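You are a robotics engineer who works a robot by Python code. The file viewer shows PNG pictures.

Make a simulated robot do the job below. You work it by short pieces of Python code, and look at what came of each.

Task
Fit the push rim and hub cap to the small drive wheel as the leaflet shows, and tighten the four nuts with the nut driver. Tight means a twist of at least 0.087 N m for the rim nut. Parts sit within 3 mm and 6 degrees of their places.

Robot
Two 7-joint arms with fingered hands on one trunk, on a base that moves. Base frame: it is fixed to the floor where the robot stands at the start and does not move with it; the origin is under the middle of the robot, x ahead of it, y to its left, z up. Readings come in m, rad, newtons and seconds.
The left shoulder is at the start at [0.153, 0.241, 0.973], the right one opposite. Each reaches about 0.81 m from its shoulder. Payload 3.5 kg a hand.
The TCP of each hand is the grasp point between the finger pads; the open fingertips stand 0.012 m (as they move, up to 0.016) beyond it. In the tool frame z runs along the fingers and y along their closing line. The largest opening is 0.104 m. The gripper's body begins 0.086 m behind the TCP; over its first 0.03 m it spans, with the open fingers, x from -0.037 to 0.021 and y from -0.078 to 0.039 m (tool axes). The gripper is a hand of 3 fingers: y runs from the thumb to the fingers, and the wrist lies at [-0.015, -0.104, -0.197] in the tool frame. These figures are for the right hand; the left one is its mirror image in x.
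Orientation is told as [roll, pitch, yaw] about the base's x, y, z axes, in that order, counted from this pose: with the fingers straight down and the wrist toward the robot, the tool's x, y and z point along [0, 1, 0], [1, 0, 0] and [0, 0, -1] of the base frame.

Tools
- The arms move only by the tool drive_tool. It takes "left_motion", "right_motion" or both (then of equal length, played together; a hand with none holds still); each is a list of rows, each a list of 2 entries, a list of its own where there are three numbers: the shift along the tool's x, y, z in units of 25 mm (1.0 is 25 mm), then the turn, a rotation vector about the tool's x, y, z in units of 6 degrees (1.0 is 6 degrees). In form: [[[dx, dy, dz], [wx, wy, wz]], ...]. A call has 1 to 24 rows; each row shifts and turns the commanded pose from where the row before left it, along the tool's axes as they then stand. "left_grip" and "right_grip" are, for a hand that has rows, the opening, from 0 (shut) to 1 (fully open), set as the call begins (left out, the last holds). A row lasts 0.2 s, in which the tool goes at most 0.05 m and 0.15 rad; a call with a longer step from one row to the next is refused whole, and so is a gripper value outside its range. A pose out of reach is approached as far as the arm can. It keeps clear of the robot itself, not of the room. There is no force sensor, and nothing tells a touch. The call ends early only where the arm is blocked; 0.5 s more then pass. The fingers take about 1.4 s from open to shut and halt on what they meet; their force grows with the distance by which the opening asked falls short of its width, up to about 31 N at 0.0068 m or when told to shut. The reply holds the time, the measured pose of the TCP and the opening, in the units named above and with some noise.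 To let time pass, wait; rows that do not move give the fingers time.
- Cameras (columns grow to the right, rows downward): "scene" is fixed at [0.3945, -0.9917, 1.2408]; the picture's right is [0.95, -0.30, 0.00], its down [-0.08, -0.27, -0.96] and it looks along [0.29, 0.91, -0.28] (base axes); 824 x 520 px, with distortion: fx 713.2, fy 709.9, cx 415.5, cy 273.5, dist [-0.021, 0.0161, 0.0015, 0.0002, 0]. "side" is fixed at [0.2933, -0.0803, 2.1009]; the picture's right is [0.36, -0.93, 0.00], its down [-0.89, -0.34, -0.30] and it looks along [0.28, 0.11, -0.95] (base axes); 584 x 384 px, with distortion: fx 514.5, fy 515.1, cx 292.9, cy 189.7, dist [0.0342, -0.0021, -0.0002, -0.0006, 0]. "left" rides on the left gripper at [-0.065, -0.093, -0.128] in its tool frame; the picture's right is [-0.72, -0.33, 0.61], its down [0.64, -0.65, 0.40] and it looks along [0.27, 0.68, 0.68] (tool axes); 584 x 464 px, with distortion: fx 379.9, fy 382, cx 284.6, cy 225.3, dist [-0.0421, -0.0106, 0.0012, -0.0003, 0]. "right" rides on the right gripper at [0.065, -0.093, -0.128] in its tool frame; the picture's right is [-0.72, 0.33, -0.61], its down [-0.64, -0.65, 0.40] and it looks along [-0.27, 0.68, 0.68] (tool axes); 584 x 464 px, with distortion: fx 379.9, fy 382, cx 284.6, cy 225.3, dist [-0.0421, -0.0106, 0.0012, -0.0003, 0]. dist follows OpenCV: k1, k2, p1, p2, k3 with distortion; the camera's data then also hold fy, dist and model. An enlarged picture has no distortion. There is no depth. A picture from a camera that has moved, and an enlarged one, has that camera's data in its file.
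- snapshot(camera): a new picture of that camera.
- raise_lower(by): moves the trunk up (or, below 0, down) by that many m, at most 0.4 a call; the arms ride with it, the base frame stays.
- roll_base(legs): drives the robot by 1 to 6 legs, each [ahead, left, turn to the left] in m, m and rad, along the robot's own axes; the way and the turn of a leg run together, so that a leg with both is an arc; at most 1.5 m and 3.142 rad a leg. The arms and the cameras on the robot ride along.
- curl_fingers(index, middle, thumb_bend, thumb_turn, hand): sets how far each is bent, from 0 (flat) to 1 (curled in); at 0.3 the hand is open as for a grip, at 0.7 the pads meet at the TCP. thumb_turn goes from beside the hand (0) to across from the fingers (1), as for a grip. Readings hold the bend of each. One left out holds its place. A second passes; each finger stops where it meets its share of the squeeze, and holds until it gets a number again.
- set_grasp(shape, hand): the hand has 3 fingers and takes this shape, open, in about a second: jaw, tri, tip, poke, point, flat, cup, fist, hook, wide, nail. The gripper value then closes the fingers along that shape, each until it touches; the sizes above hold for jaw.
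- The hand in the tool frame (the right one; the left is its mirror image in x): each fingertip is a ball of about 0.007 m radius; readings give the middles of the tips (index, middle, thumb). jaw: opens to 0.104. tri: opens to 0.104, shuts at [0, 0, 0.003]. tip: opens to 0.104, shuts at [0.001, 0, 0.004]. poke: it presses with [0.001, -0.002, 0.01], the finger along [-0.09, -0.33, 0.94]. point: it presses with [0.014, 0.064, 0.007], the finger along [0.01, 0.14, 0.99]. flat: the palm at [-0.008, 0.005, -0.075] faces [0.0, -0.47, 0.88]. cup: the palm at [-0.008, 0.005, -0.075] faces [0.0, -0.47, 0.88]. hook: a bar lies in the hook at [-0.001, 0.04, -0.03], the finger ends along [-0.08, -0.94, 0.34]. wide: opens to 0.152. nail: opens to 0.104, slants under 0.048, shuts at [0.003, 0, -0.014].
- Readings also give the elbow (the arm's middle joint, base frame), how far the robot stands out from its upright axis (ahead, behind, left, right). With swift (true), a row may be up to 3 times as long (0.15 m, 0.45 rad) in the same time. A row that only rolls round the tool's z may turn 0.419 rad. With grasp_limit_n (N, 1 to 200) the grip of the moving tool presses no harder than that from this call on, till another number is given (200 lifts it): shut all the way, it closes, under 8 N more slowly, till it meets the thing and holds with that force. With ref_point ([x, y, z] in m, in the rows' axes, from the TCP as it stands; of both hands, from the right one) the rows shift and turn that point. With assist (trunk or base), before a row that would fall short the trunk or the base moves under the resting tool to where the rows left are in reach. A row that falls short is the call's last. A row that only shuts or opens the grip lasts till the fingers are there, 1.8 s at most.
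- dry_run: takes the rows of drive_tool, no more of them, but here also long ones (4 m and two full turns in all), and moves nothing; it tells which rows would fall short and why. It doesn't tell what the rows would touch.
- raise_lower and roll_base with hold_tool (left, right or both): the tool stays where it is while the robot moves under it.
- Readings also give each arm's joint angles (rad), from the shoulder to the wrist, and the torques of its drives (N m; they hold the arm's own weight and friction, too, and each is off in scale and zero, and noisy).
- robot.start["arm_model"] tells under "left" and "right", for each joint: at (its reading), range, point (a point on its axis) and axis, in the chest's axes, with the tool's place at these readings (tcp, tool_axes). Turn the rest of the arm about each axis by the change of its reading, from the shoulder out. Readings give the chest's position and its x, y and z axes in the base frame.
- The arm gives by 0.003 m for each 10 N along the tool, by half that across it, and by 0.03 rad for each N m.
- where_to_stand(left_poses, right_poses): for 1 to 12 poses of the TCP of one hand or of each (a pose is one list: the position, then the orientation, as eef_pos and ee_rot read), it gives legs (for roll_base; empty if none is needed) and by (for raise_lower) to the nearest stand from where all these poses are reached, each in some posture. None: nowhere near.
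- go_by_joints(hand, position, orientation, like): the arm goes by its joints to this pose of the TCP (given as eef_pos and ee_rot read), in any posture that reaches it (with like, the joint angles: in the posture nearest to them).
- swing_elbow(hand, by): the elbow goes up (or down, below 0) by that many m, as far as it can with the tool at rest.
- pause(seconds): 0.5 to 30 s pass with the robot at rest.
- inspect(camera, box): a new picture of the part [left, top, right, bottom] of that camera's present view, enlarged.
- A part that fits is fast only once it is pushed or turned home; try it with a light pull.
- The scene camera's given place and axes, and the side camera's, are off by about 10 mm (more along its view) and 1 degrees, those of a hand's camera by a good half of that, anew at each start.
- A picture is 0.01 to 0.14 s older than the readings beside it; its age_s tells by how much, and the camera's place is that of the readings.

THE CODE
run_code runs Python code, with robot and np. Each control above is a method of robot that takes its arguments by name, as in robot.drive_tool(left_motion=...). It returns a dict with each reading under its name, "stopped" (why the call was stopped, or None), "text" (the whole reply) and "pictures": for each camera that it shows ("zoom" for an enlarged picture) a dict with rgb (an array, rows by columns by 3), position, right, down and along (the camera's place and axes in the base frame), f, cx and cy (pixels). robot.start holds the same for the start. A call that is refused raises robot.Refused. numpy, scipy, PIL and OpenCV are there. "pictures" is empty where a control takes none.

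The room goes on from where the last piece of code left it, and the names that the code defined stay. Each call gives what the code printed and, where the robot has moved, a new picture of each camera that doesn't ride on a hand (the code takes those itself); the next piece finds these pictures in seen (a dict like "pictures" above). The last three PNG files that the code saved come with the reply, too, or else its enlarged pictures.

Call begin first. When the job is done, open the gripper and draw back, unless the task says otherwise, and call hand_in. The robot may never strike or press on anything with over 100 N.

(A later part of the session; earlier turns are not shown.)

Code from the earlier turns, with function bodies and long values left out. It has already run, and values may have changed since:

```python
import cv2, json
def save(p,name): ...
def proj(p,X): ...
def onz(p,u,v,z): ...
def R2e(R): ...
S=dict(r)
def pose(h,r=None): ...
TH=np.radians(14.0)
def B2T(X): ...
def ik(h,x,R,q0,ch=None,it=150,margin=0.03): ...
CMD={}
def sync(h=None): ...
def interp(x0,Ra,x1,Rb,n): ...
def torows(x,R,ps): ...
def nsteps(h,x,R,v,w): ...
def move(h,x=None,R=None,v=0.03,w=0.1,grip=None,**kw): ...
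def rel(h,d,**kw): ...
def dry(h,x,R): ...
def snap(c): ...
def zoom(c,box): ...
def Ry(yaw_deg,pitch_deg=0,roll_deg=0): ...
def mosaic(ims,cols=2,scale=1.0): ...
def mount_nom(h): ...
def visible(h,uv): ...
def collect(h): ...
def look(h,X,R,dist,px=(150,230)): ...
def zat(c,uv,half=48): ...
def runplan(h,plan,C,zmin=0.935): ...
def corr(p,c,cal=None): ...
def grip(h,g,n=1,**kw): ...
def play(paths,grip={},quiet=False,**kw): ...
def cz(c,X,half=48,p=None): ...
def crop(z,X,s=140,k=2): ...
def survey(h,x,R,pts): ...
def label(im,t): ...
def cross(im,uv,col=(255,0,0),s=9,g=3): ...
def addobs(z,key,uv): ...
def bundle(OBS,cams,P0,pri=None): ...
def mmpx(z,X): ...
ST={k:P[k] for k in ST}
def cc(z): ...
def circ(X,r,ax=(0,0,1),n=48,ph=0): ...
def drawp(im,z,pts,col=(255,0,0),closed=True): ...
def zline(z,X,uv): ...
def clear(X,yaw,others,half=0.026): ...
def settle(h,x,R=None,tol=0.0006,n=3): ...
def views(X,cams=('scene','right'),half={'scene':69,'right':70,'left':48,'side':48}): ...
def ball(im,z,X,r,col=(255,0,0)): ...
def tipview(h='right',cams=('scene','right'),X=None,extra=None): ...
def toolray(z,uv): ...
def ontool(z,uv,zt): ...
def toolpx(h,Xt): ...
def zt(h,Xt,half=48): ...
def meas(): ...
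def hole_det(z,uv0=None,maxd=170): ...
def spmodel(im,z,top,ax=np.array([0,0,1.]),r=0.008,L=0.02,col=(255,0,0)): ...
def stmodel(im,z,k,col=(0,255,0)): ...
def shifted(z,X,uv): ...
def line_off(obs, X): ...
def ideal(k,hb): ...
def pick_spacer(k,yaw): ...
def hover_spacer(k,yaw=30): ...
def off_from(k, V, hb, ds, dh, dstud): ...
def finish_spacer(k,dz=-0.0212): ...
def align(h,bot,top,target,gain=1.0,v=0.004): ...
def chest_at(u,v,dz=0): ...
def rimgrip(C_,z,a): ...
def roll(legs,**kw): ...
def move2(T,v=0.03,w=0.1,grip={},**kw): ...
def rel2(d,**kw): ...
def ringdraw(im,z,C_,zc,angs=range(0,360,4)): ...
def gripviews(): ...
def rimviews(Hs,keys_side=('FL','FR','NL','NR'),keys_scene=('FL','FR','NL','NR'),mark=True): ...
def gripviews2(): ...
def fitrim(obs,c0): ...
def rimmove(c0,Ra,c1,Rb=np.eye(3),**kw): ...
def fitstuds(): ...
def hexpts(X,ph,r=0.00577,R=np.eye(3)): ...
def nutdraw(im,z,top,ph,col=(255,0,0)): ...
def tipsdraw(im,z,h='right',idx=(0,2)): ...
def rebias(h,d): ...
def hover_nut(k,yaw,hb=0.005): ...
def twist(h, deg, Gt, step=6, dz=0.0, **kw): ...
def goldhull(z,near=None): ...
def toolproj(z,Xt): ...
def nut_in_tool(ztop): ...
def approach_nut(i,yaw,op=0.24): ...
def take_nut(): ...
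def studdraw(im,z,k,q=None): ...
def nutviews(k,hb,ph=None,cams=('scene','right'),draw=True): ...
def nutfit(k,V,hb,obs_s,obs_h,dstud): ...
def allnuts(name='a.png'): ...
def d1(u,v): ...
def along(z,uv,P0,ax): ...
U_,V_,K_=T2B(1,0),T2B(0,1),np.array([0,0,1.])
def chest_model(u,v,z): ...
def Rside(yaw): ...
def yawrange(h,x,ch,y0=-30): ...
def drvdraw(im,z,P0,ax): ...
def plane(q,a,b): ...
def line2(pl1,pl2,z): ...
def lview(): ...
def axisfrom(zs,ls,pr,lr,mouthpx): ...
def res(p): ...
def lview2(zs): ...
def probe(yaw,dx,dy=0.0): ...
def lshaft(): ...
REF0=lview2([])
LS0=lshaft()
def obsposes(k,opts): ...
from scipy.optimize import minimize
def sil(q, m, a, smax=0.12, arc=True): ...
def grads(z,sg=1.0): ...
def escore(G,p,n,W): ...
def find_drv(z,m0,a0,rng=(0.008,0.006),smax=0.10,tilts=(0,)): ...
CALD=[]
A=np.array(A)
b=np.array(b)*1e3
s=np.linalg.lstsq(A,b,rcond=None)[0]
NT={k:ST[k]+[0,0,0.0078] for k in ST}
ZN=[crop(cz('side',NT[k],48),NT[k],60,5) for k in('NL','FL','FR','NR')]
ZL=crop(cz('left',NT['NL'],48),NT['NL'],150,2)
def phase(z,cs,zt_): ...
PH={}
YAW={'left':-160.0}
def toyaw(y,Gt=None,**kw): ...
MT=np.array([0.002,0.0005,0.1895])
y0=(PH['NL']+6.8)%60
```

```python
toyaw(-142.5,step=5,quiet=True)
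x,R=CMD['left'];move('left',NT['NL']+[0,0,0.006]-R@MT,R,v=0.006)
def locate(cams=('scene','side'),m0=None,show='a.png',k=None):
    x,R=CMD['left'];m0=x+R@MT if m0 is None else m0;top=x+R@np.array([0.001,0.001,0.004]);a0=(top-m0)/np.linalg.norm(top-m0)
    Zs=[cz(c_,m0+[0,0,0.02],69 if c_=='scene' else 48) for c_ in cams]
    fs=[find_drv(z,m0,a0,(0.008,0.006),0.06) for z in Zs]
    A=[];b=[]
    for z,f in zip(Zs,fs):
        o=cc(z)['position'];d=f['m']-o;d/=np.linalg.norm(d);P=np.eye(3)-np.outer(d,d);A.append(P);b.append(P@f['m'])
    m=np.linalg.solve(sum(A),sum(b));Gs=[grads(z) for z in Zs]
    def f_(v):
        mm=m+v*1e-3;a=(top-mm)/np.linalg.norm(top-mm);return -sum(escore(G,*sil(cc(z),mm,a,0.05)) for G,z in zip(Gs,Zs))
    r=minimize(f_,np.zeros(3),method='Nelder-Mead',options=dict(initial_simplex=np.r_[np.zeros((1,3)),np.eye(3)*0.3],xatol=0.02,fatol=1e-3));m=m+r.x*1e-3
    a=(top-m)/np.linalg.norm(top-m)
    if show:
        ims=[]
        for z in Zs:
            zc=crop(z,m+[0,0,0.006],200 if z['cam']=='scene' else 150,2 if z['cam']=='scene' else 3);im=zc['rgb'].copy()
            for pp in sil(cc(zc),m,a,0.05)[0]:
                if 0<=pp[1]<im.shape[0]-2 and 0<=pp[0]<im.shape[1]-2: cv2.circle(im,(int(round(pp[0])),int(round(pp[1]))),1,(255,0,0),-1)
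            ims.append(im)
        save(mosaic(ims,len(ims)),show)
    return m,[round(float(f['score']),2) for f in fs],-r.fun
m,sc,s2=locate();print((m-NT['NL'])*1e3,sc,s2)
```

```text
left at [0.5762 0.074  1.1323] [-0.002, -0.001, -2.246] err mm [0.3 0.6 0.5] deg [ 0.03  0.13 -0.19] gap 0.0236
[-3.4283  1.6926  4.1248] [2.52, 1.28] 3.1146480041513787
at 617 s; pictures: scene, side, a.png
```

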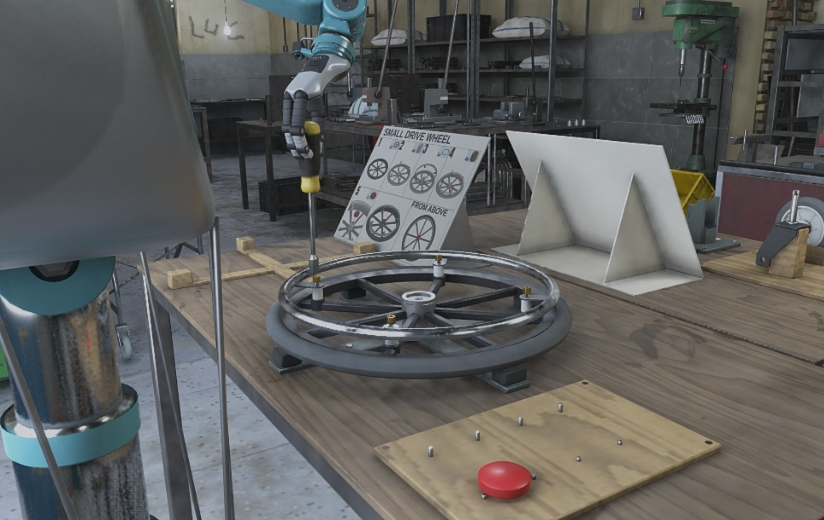

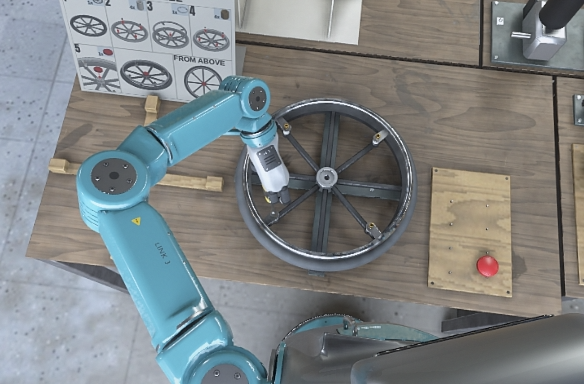

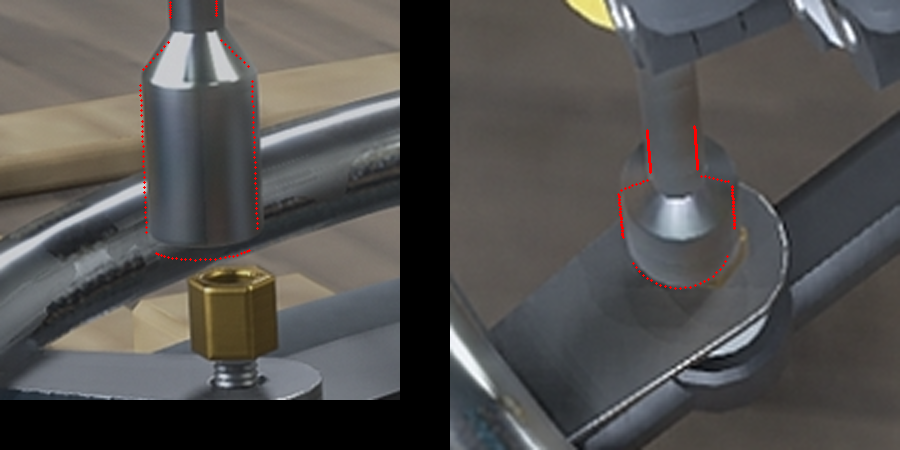

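```python
import inspect as _i
print(S.keys())
print(YAW, MT, PH, NT)
print(pose('left')); print(CMD['left'])
```

```text
dict_keys(['stopped', 'text', 'time_s', 'left_eef_pos', 'left_ee_rot', 'left_finger_gap', 'left_shape', 'left_bend', 'left_fingertips', 'left_joint angles', 'left_joint torques', 'left_elbow', 'right_eef_pos', 'right_ee_rot', 'right_finger_gap', 'right_shape', 'right_bend', 'right_fingertips', 'right_joint angles', 'right_joint torques', 'right_elbow', 'trunk travel left (down, up)', 'robot x, y, heading', 'stands out', 'chest position', 'chest axes', 'the left hand was carried 0.07 m aside', 'pictures', "right joints allow a turn about the tool's z of", "left joints allow a turn about the tool's z of", 'right hand out of reach, approached as far as the arm can'])
{'left': -142.5} [0.002  0.0005 0.1895] {'NL': np.float64(30.74035490212514), 'FR': np.float64(29.367802602292475), 'NR': np.float64(25.800501598932)} {'NR': array([ 0.6325, -0.1509,  0.9369]), 'FR': array([ 0.8547, -0.095 ,  0.9366]), 'FL': array([0.7994, 0.1276, 0.9362]), 'NL': array([0.5772, 0.0718, 0.9363])}
(array([0.5762, 0.074 , 1.1323]), array([[ 0.7806, -0.6251, -0.0022],
       [-0.6251, -0.7806,  0.0005],
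       [-0.002 ,  0.001 , -1.    ]]))
(array([0.5759, 0.0734, 1.1318]), array([[ 0.7826, -0.6225, -0.    ],
       [-0.6225, -0.7826,  0.    ],
       [ 0.    ,  0.    , -1.    ]]))
at 617 s; pictures: none, as the robot has not moved
```

```python
rel('left',[0.0034,-0.0017,0])
m,sc,e=locate();print((m-NT['NL'])*1e3,sc,e)
```

```text
left at [0.5805 0.0721 1.1323] [-0.002, -0.001, -2.244] err mm [1.2 0.4 0.5] deg [ 0.03  0.13 -0.07] gap 0.023
[-1.0787 -1.1541  5.6976] [2.25, 1.05] 3.605076627321849
at 618 s; pictures: scene, side, a.png
```

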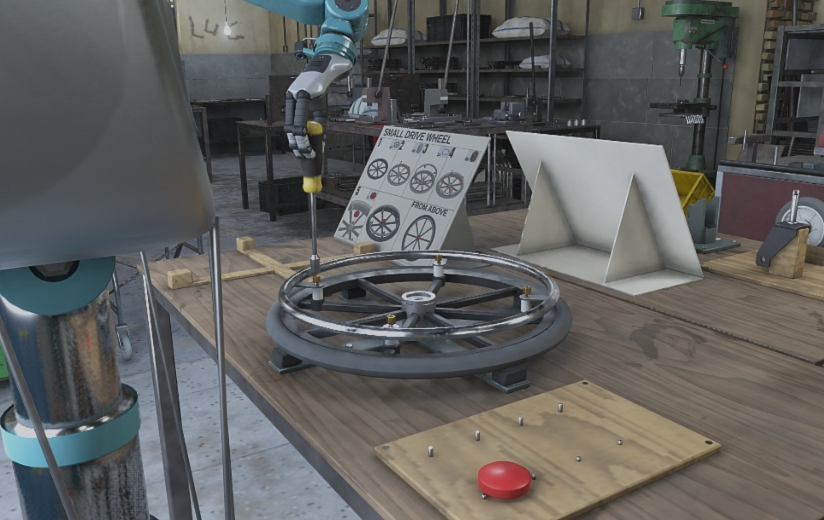

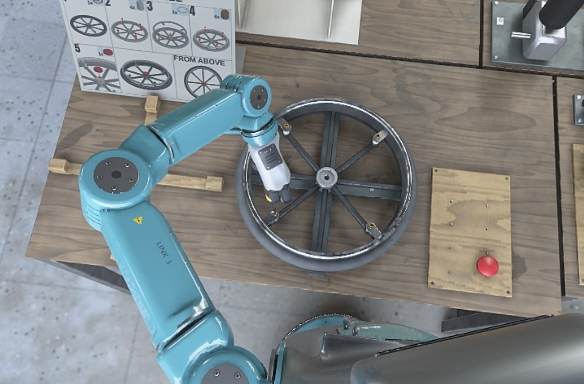

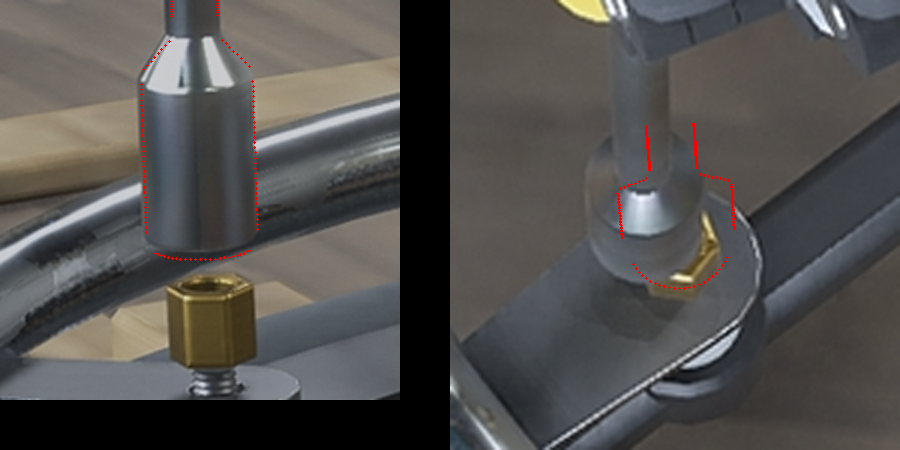

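```python
def three(k,dz=0.0,draw=None):
    X=NT[k]+[0,0,dz]
    a=crop(cz('scene',X+[0,0,0.01],69),X+[0,0,0.006],200,3)
    b=crop(cz('side',X,48),X,120,5)
    x,R=CMD['left'];c=zt('left',MT,40)
    c=dict(c);
    return a,b,c
a,b,c=three('NL')
imb=b['rgb'].copy();drawp(imb,b,hexpts(NT['NL'],np.radians(PH['NL'])+TH))
save(mosaic([a,imb,c],3),'a.png');print(c['rgb'].shape)
```

```text
(462, 584, 3)
at 618 s; pictures: a.png
```

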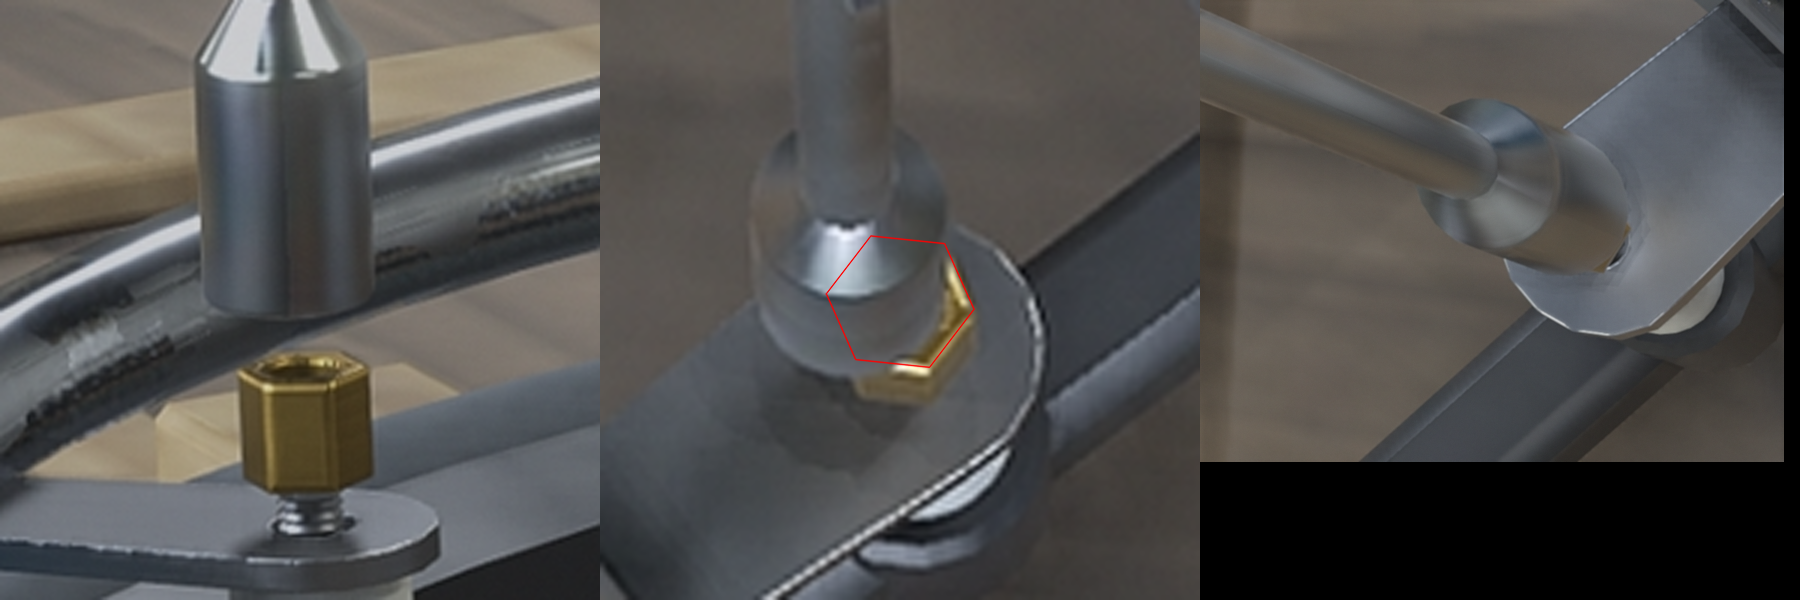

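```python
def tri2(zs,uvs):
    A=[];b_=[]
    for z,uv in zip(zs,uvs):
        q=cc(z);d=q['along']+q['right']*(uv[0]-q['cx'])/q['f']+q['down']*(uv[1]-q['cy'])/q['f'];d=np.array(d)/np.linalg.norm(d)
        P=np.eye(3)-np.outer(d,d);A.append(P);b_.append(P@np.array(q['position']))
    return np.linalg.solve(sum(A),sum(b_))
m=tri2([a,b],[(289,299),(251,282)]);n_=tri2([a,b],[(304,368),(300,301)])
print((m-n_)*1e3,(n_-NT['NL'])*1e3, proj(cc(a),m),proj(cc(b),m))
```

```text
[-0.8149  3.3859  5.3294] [-0.0238 -0.0172  0.0093] [284.8929 300.1815] [253.1356 277.7017]
at 618 s; pictures: none, as the robot has not moved
```

```python
rel('left',[0.0008,-0.0034,-0.0035])
def show3(k,name='a.png'):
    a,b,c=three(k)
    imb=b['rgb'].copy();drawp(imb,b,circ(NT[k],0.0074))
    ima=a['rgb'].copy()
    for sg in(1,-1):
        d=NT[k]-cc(a)['position'];n=np.cross(d,K_);n/=np.linalg.norm(n)
        drawp(ima,a,np.array([NT[k]+sg*n*0.0074+[0,0,-0.012],NT[k]+sg*n*0.0074+[0,0,0.0]]),closed=False)
    save(mosaic([ima,imb,c],3),name);return a,b,c
a,b,c=show3('NL')
```

```text
left at [0.5801 0.0677 1.1283] [-0.002, -0.001, -2.246] err mm [-0.  -0.6  0. ] deg [ 0.03  0.13 -0.19] gap 0.0228
at 619 s; pictures: scene, side, a.png
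```

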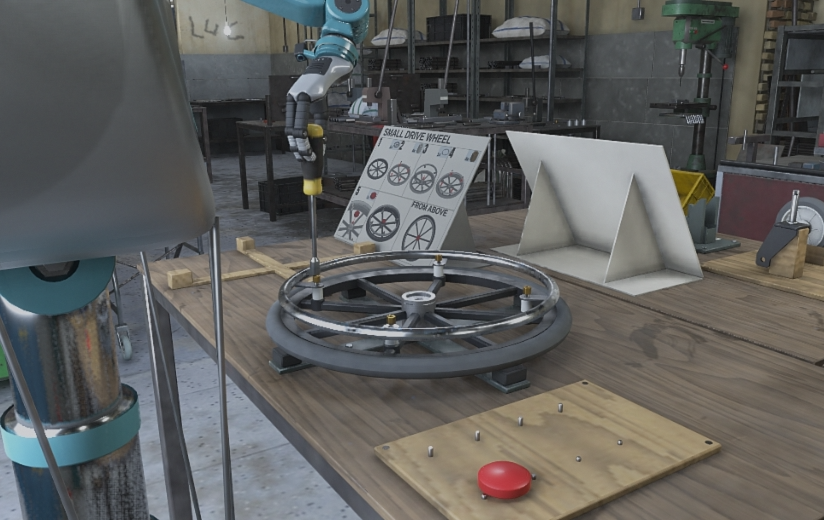

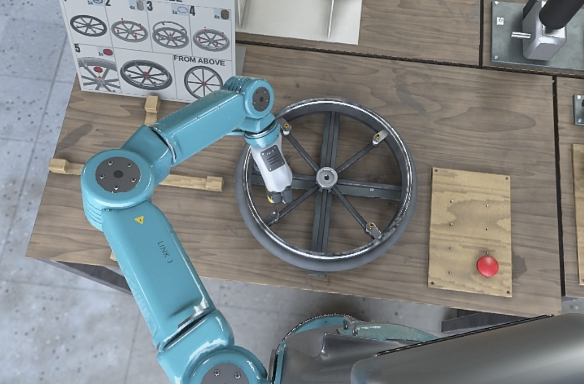

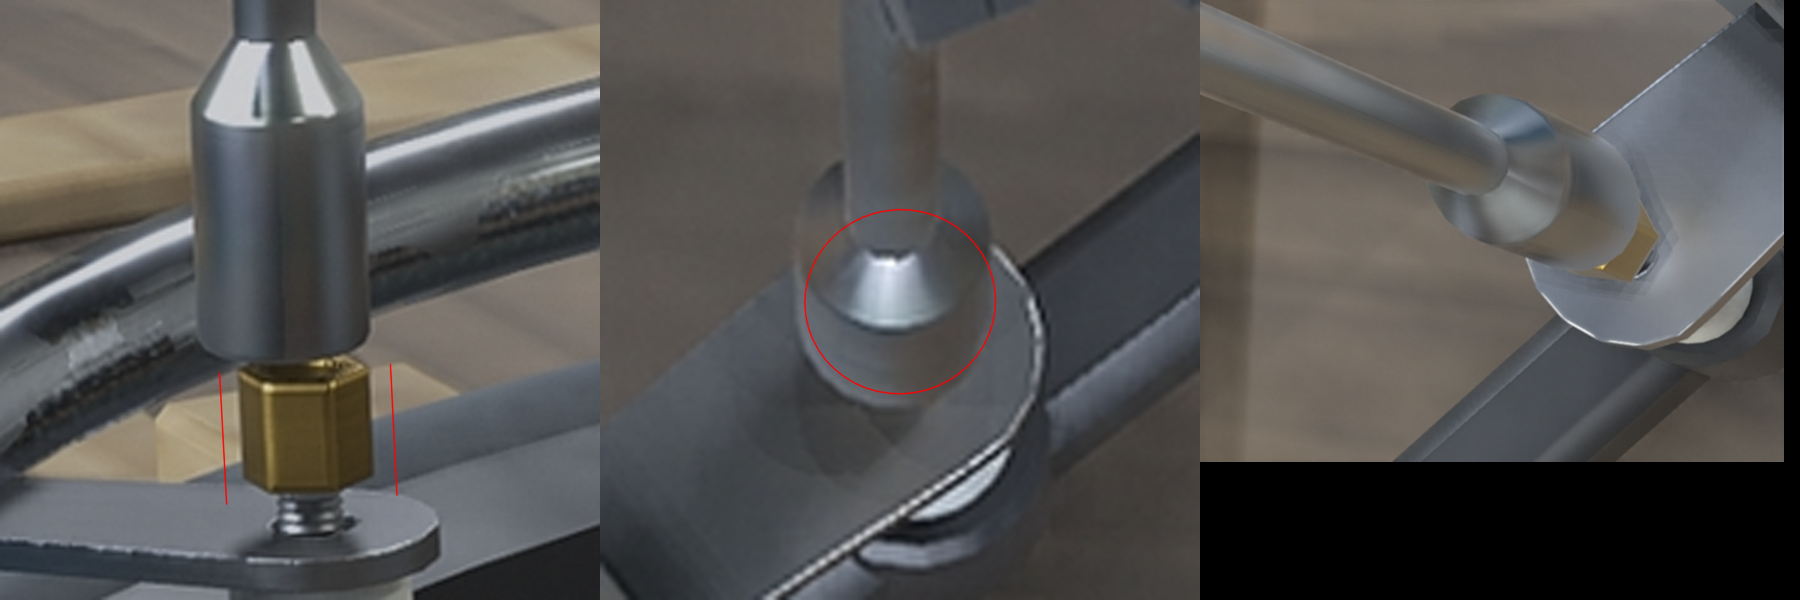

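```python
m=tri2([a,b],[(284,340),(295,312)]);d=m-NT['NL'];print(d*1e3, proj(cc(a),m),proj(cc(b),m))
rel('left',[-d[0],-d[1],0])
a,b,c=show3('NL')
```

```text
[-1.6812 -0.333   2.8109] [284.5876 339.8307] [294.6965 312.6129]
left at [0.5809 0.0697 1.1295] [-0.002, -0.001, -2.246] err mm [-0.9  1.1  1.2] deg [ 0.03  0.13 -0.19] gap 0.0228
at 619 s; pictures: scene, side, a.png
```

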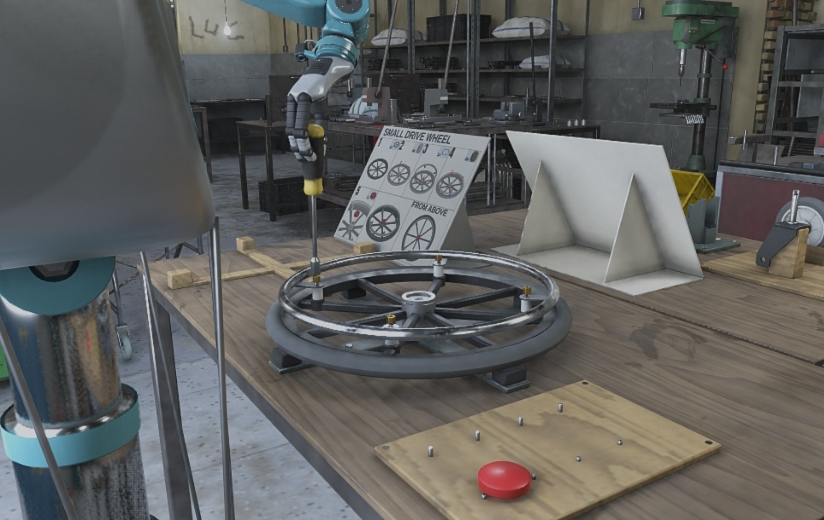

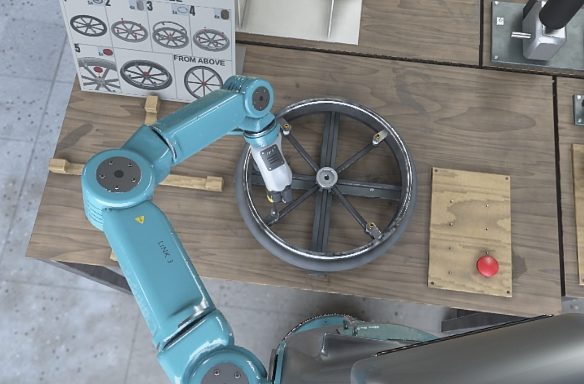

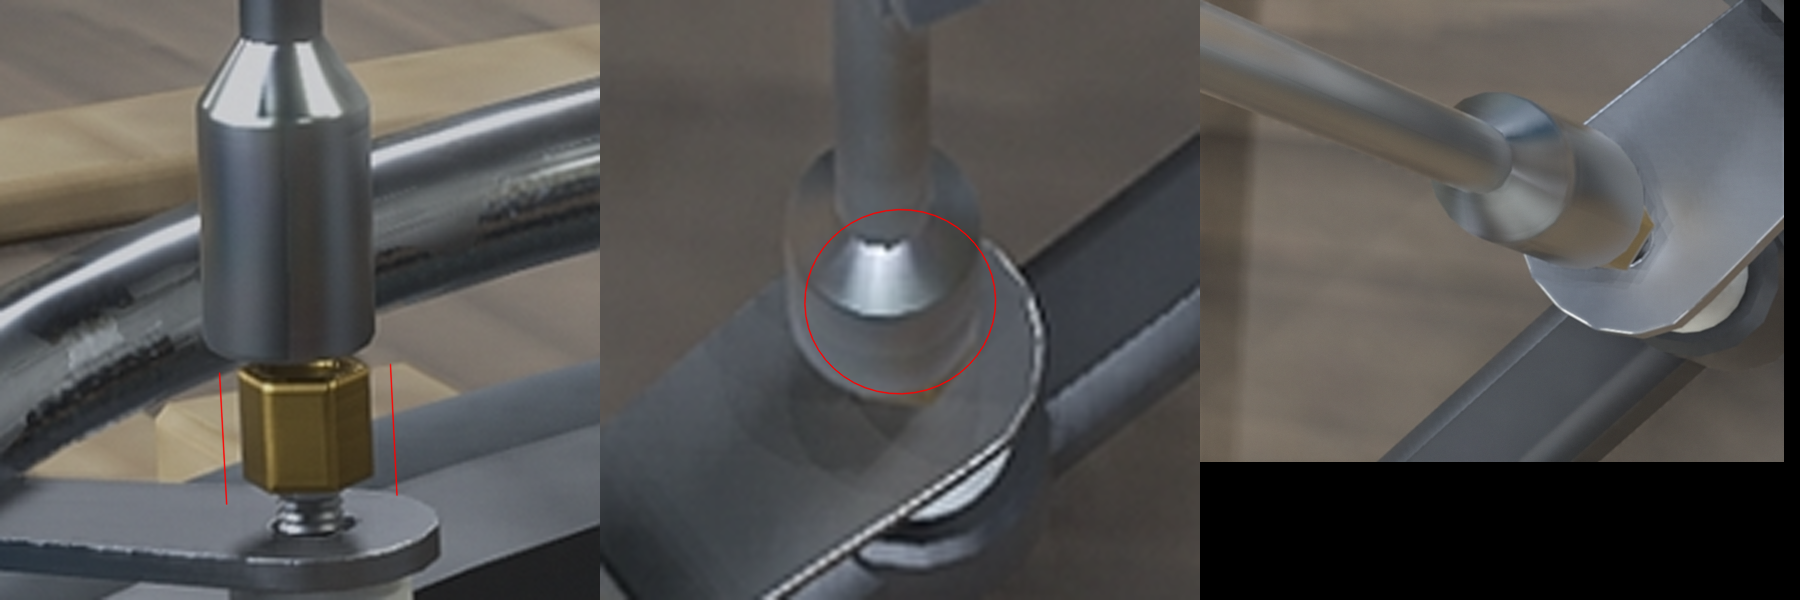

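```python
m=tri2([a,b],[(290,338),(286,302)]);d=m-NT['NL'];print(d*1e3)
rel('left',[-d[0],-d[1],-0.0015])
a,b,c=show3('NL')
```

```text
[-1.0624  0.6259  2.6491]
left at [0.5822 0.0672 1.1287] [-0.002, -0.001, -2.246] err mm [-0.7 -0.8  1.9] deg [ 0.03  0.13 -0.19] gap 0.0228
at 620 s; pictures: scene, side, a.png
```

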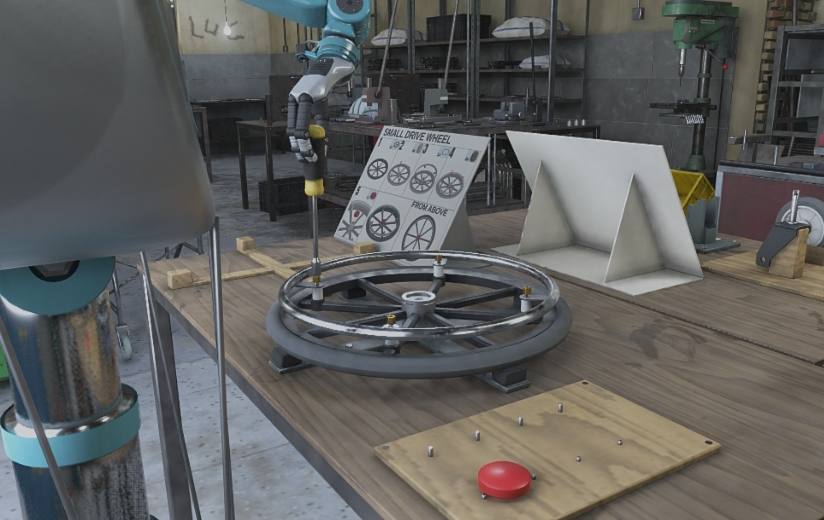

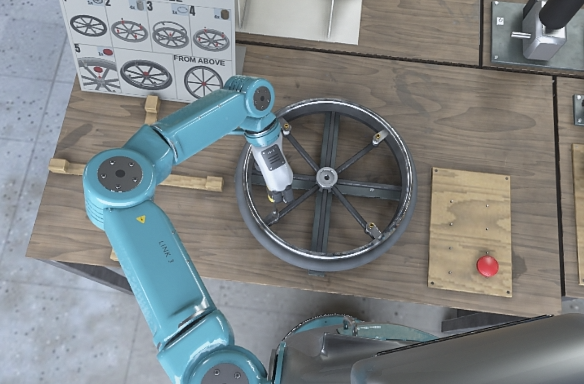

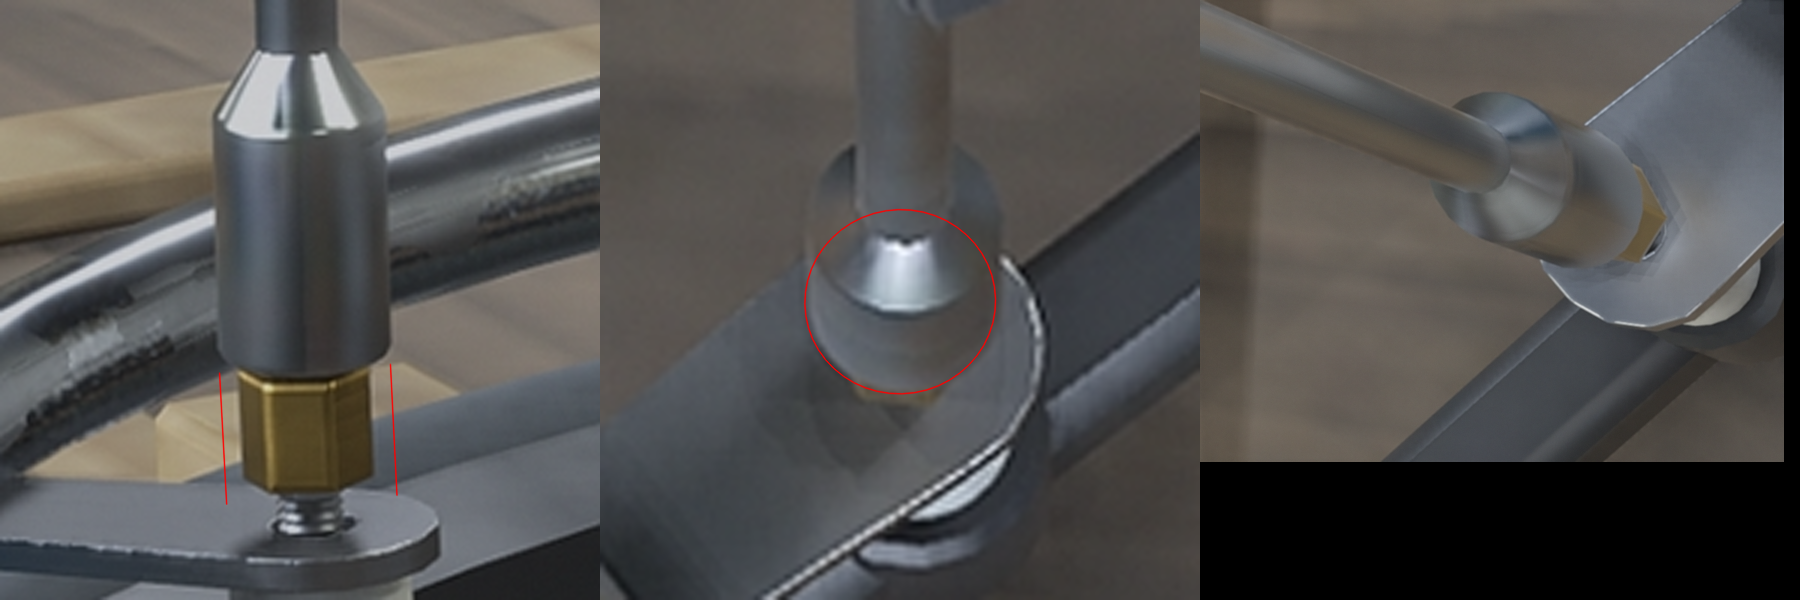

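```python
rel('left',[0,0,-0.0045],v=0.0015)
a,b,c=show3('NL');print(S['left_joint torques'],S['left_fingertips'])
```

```text
left at [0.5838 0.0683 1.1238] [-0.002, -0.001, -2.244] err mm [0.9 0.3 1.5] deg [ 0.03  0.13 -0.07] gap 0.0228
[13.71, 0.34, 6.01, 0.39, 0.59, -0.37, 0.05] [[-0.0068, 0.018, 0.0047], [0.0072, 0.0188, 0.0041], [0.0011, -0.0205, 0.0025]]
at 621 s; pictures: scene, side, a.png
```

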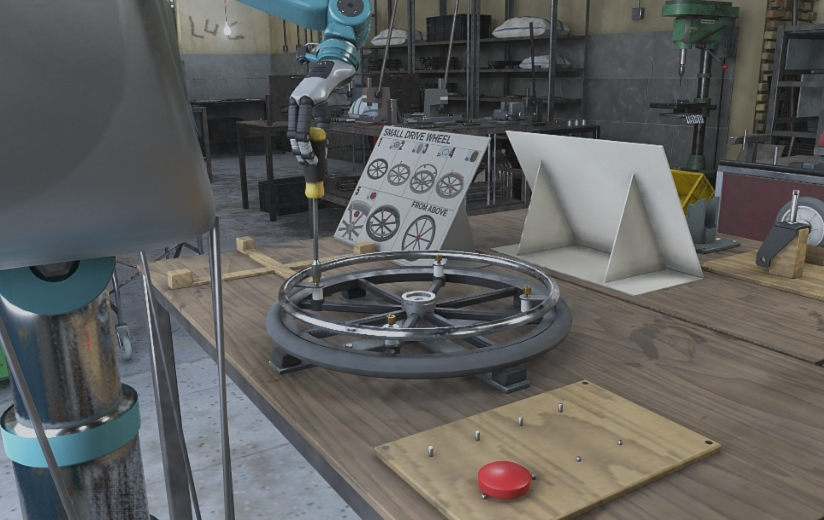

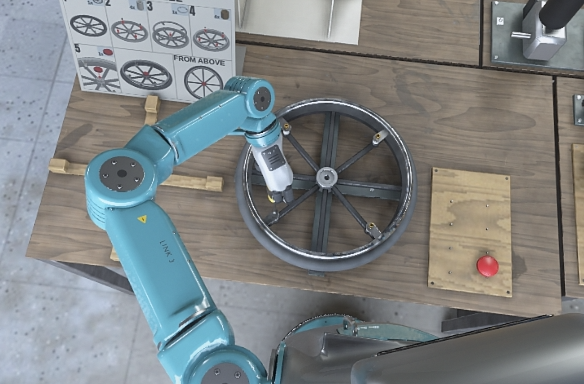

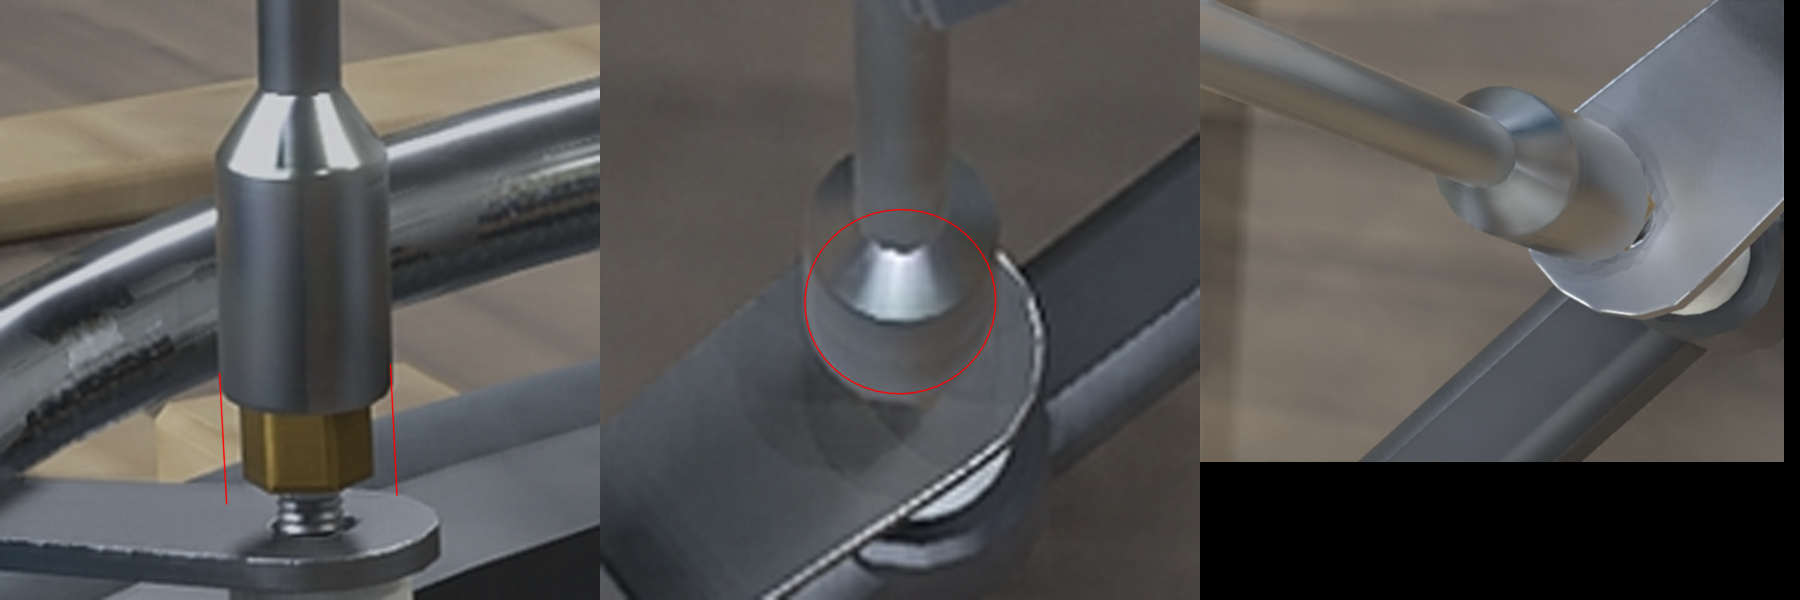

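```python
rel('left',[0,0,-0.004],v=0.002)
a,b,c=show3('NL');print(S['left_joint torques'],S['left_fingertips'])
```

```text
left at [0.5825 0.0684 1.1201] [-0.002, -0.001, -2.244] err mm [-0.4  0.4  1.8] deg [ 0.03  0.13 -0.07] gap 0.0228
[13.07, -0.43, 6.29, -0.06, 0.6, -0.39, 0.03] [[-0.0068, 0.018, 0.0047], [0.0072, 0.0188, 0.0041], [0.0011, -0.0205, 0.0025]]
at 622 s; pictures: scene, side, a.png
```

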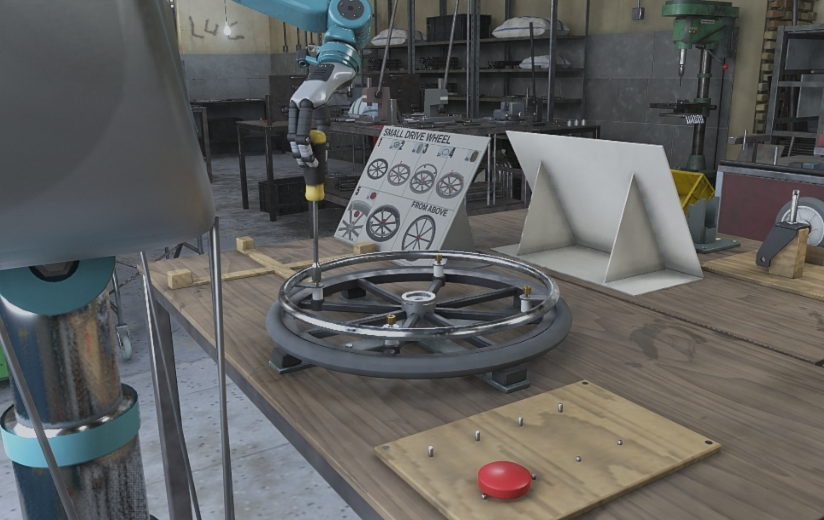

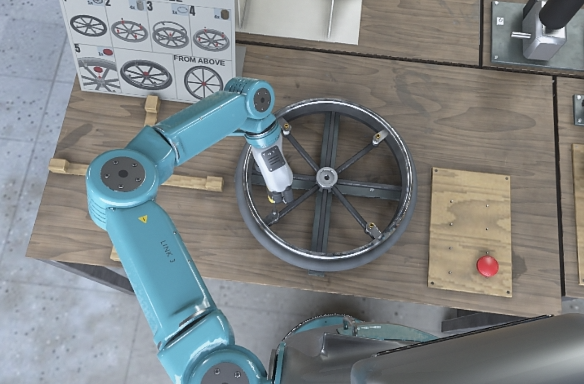

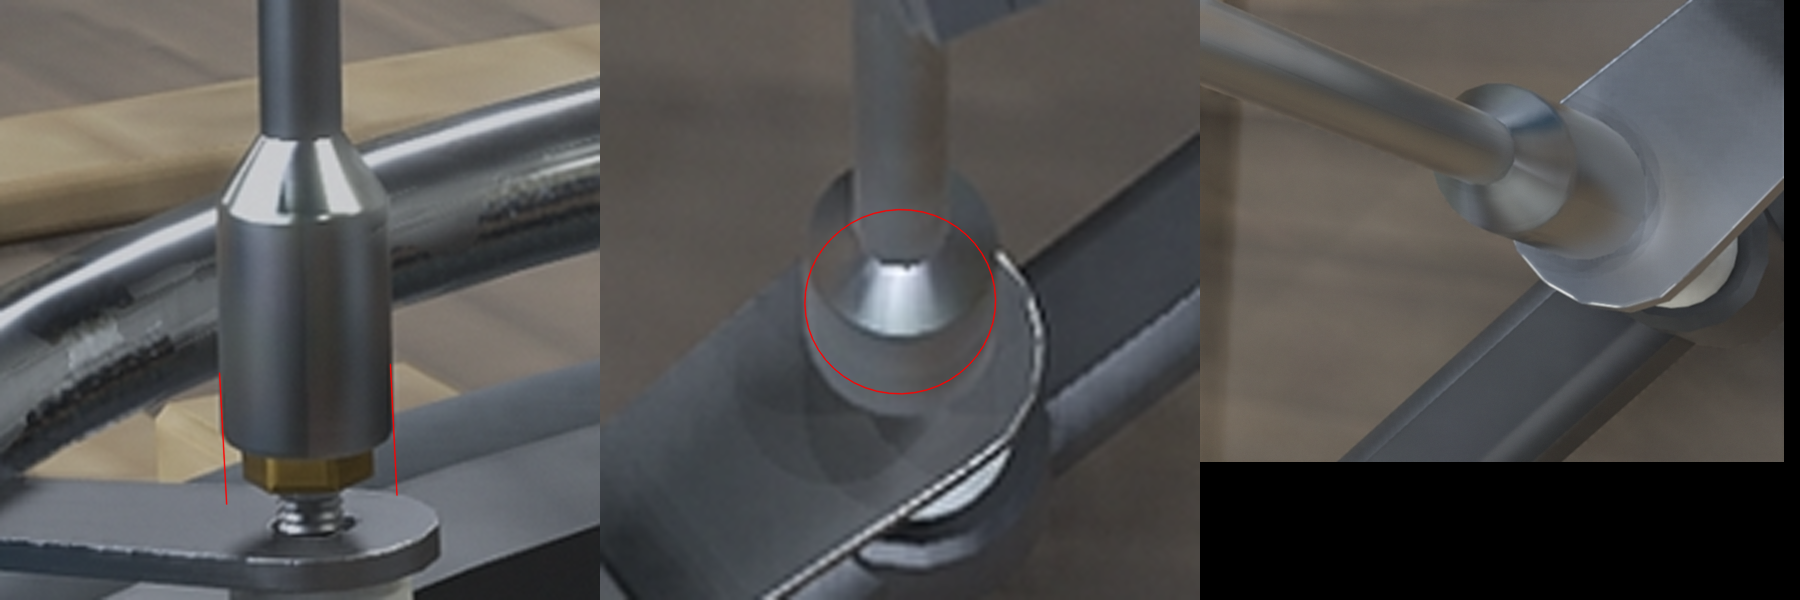

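```python
rel('left',[0,0,-0.002],v=0.002)
a0=crop(cz('scene',NT['NL']+[0,0,0.01],69),NT['NL']+[0,0,0.002],200,3)
# the mouth now sits on the stud axis: turn about that axis
def axis_pt(k):
    x,R=CMD['left'];return R.T@(np.r_[NT[k][:2],x[2]-0.19]-x)
print(axis_pt('NL'))
toyaw(-182.5,Gt=[0.001,0.0,0.19])
a1=crop(cz('scene',NT['NL']+[0,0,0.01],69),NT['NL']+[0,0,0.002],200,3)
hv=cz('scene',CMD['left'][0]-[0,0,0.04],110)
save(mosaic([a0,a1,hv],3),'a.png');print(S['left_joint torques'],S['left_fingertips'],S['left_joint angles'])
```

```text
left at [0.5828 0.0679 1.1179] [-0.002, -0.001, -2.246] err mm [-0.1 -0.1  1.6] deg [ 0.03  0.13 -0.19] gap 0.0231
[-0.0068  0.0006  0.19  ]
left at [0.5846 0.0693 1.1174] [-0.001, -0.002, -2.94] err mm [1.2 0.9 1.1] deg [0.03 0.12 0.05] gap 0.0245
[14.51, -0.31, 5.36, -0.2, 0.25, -0.49, 0.05] [[-0.0068, 0.018, 0.0047], [0.0092, 0.0189, 0.003], [0.0002, -0.0199, 0.0024]] [1.513, 0.579, -1.941, 1.354, 2.021, -1.663, -2.471]
at 625 s; pictures: scene, side
```

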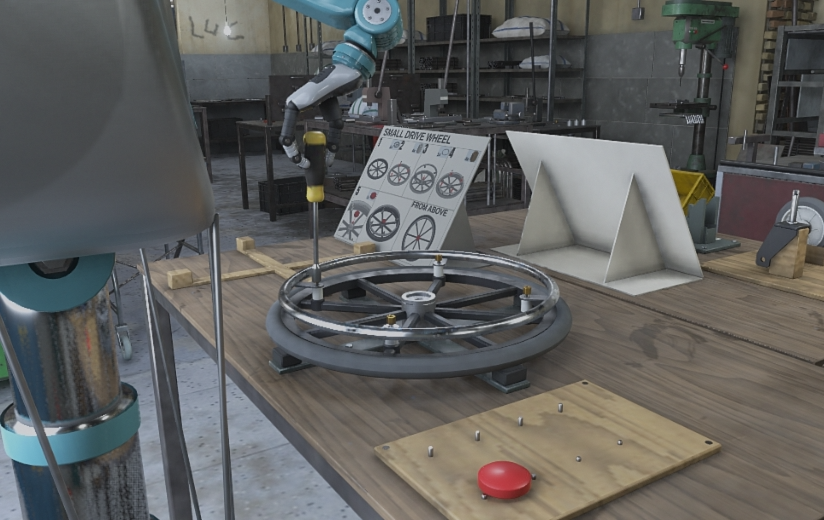

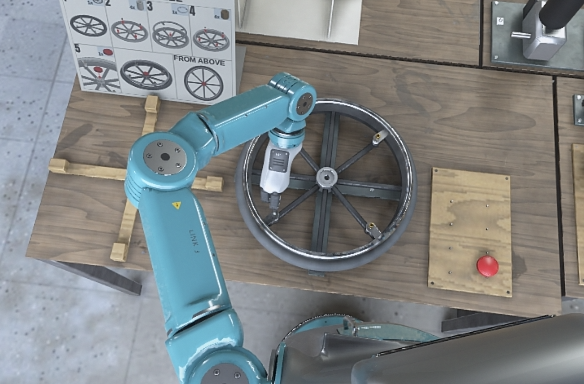

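```python
print(hv['rgb'].shape)
def vline(z,k,im=None):
    im=z['rgb'].copy() if im is None else im
    drawp(im,z,np.array([NT[k]+[0,0,-0.02],NT[k]+[0,0,0.25]]),closed=False);return im
save(mosaic([a0,a1],2),'a.png')
hv=cz('scene',NT['NL']+[0,0,0.12],150)
save(vline(hv,'NL'),'b.png')
print(axis_pt('NL'))
```

```text
(517, 824, 3)
[-0.0046  0.0055  0.19  ]
at 625 s; pictures: a.png, b.png
```

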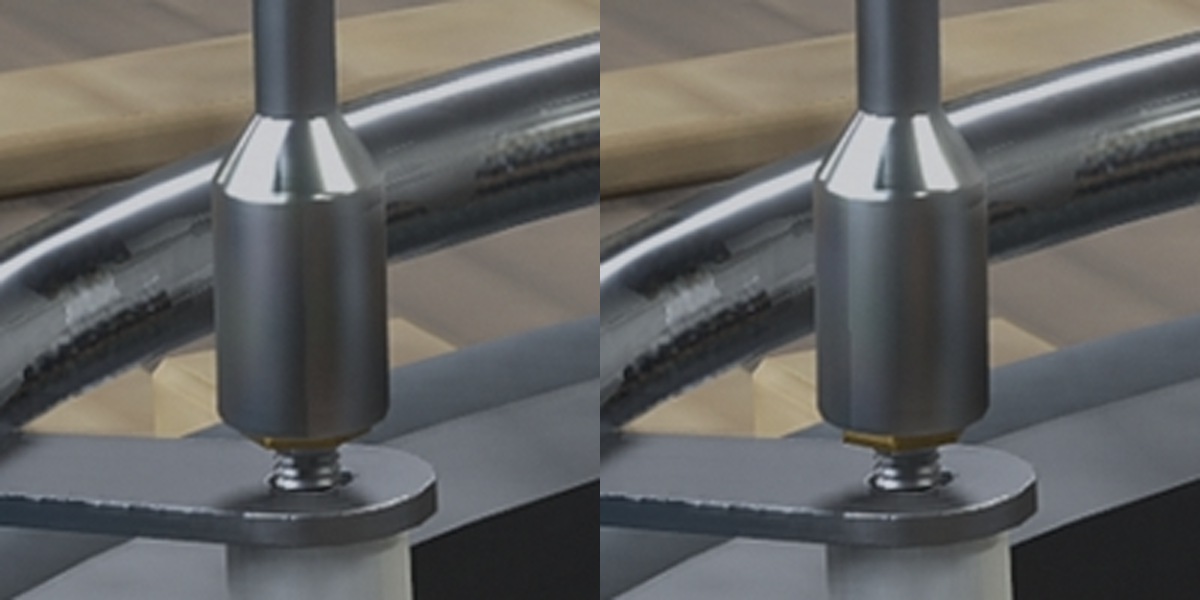

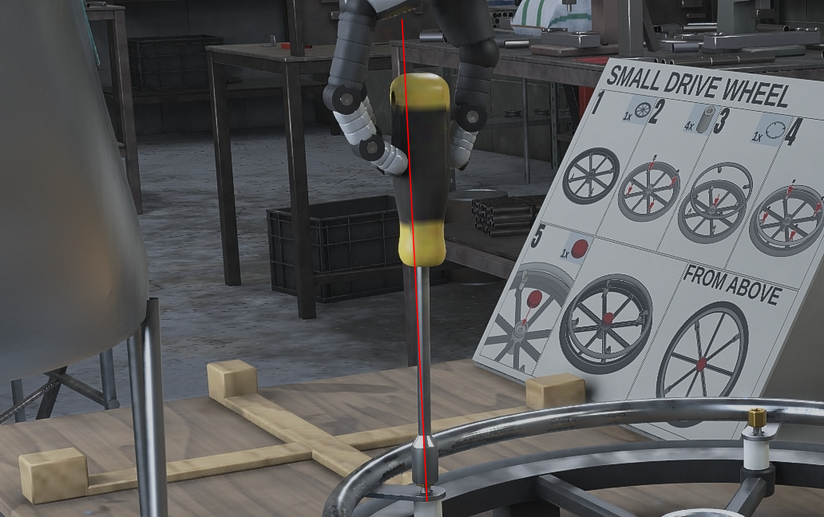

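```python
HG=np.array([0.001,-0.0005,0.0])
def centre(k,dz=0.0,off=(0,0),**kw):
    x,R=CMD['left'];t=np.r_[NT[k][:2]+np.array(off),x[2]+dz]-R@HG
    return move('left',t,v=0.003,**kw)
centre('NL',-0.0015)
def sview(k): return crop(cz('scene',NT[k]+[0,0,0.01],69),NT[k]+[0,0,0.002],200,2)
def hview(k):
    hv=cz('scene',NT[k]+[0,0,0.12],150);im=vline(hv,k);uv=proj(cc(hv),NT[k]+[0,0,0.12]);u0=int(uv[0])-150
    return hv,im[:,max(u0,0):u0+300]
hv,im=hview('NL')
save(mosaic([sview('NL'),im],2),'a.png');save(lview()[1],'b.png');print(S['left_joint torques'],S['left_fingertips'],S['left_joint angles'])
```

```text
left at [0.577  0.073  1.1155] [-0.001, 0.0, -2.939] err mm [0.5 0.3 0.7] deg [0.06 0.01 0.11] gap 0.025
[14.06, 0.02, 5.53, 0.07, 0.39, -0.59, 0.06] [[-0.0068, 0.018, 0.0047], [0.0092, 0.0189, 0.003], [0.0009, -0.0201, 0.0023]] [1.513, 0.607, -1.944, 1.395, 2.011, -1.651, -2.461]
at 626 s; pictures: scene, side, a.png, b.png
```

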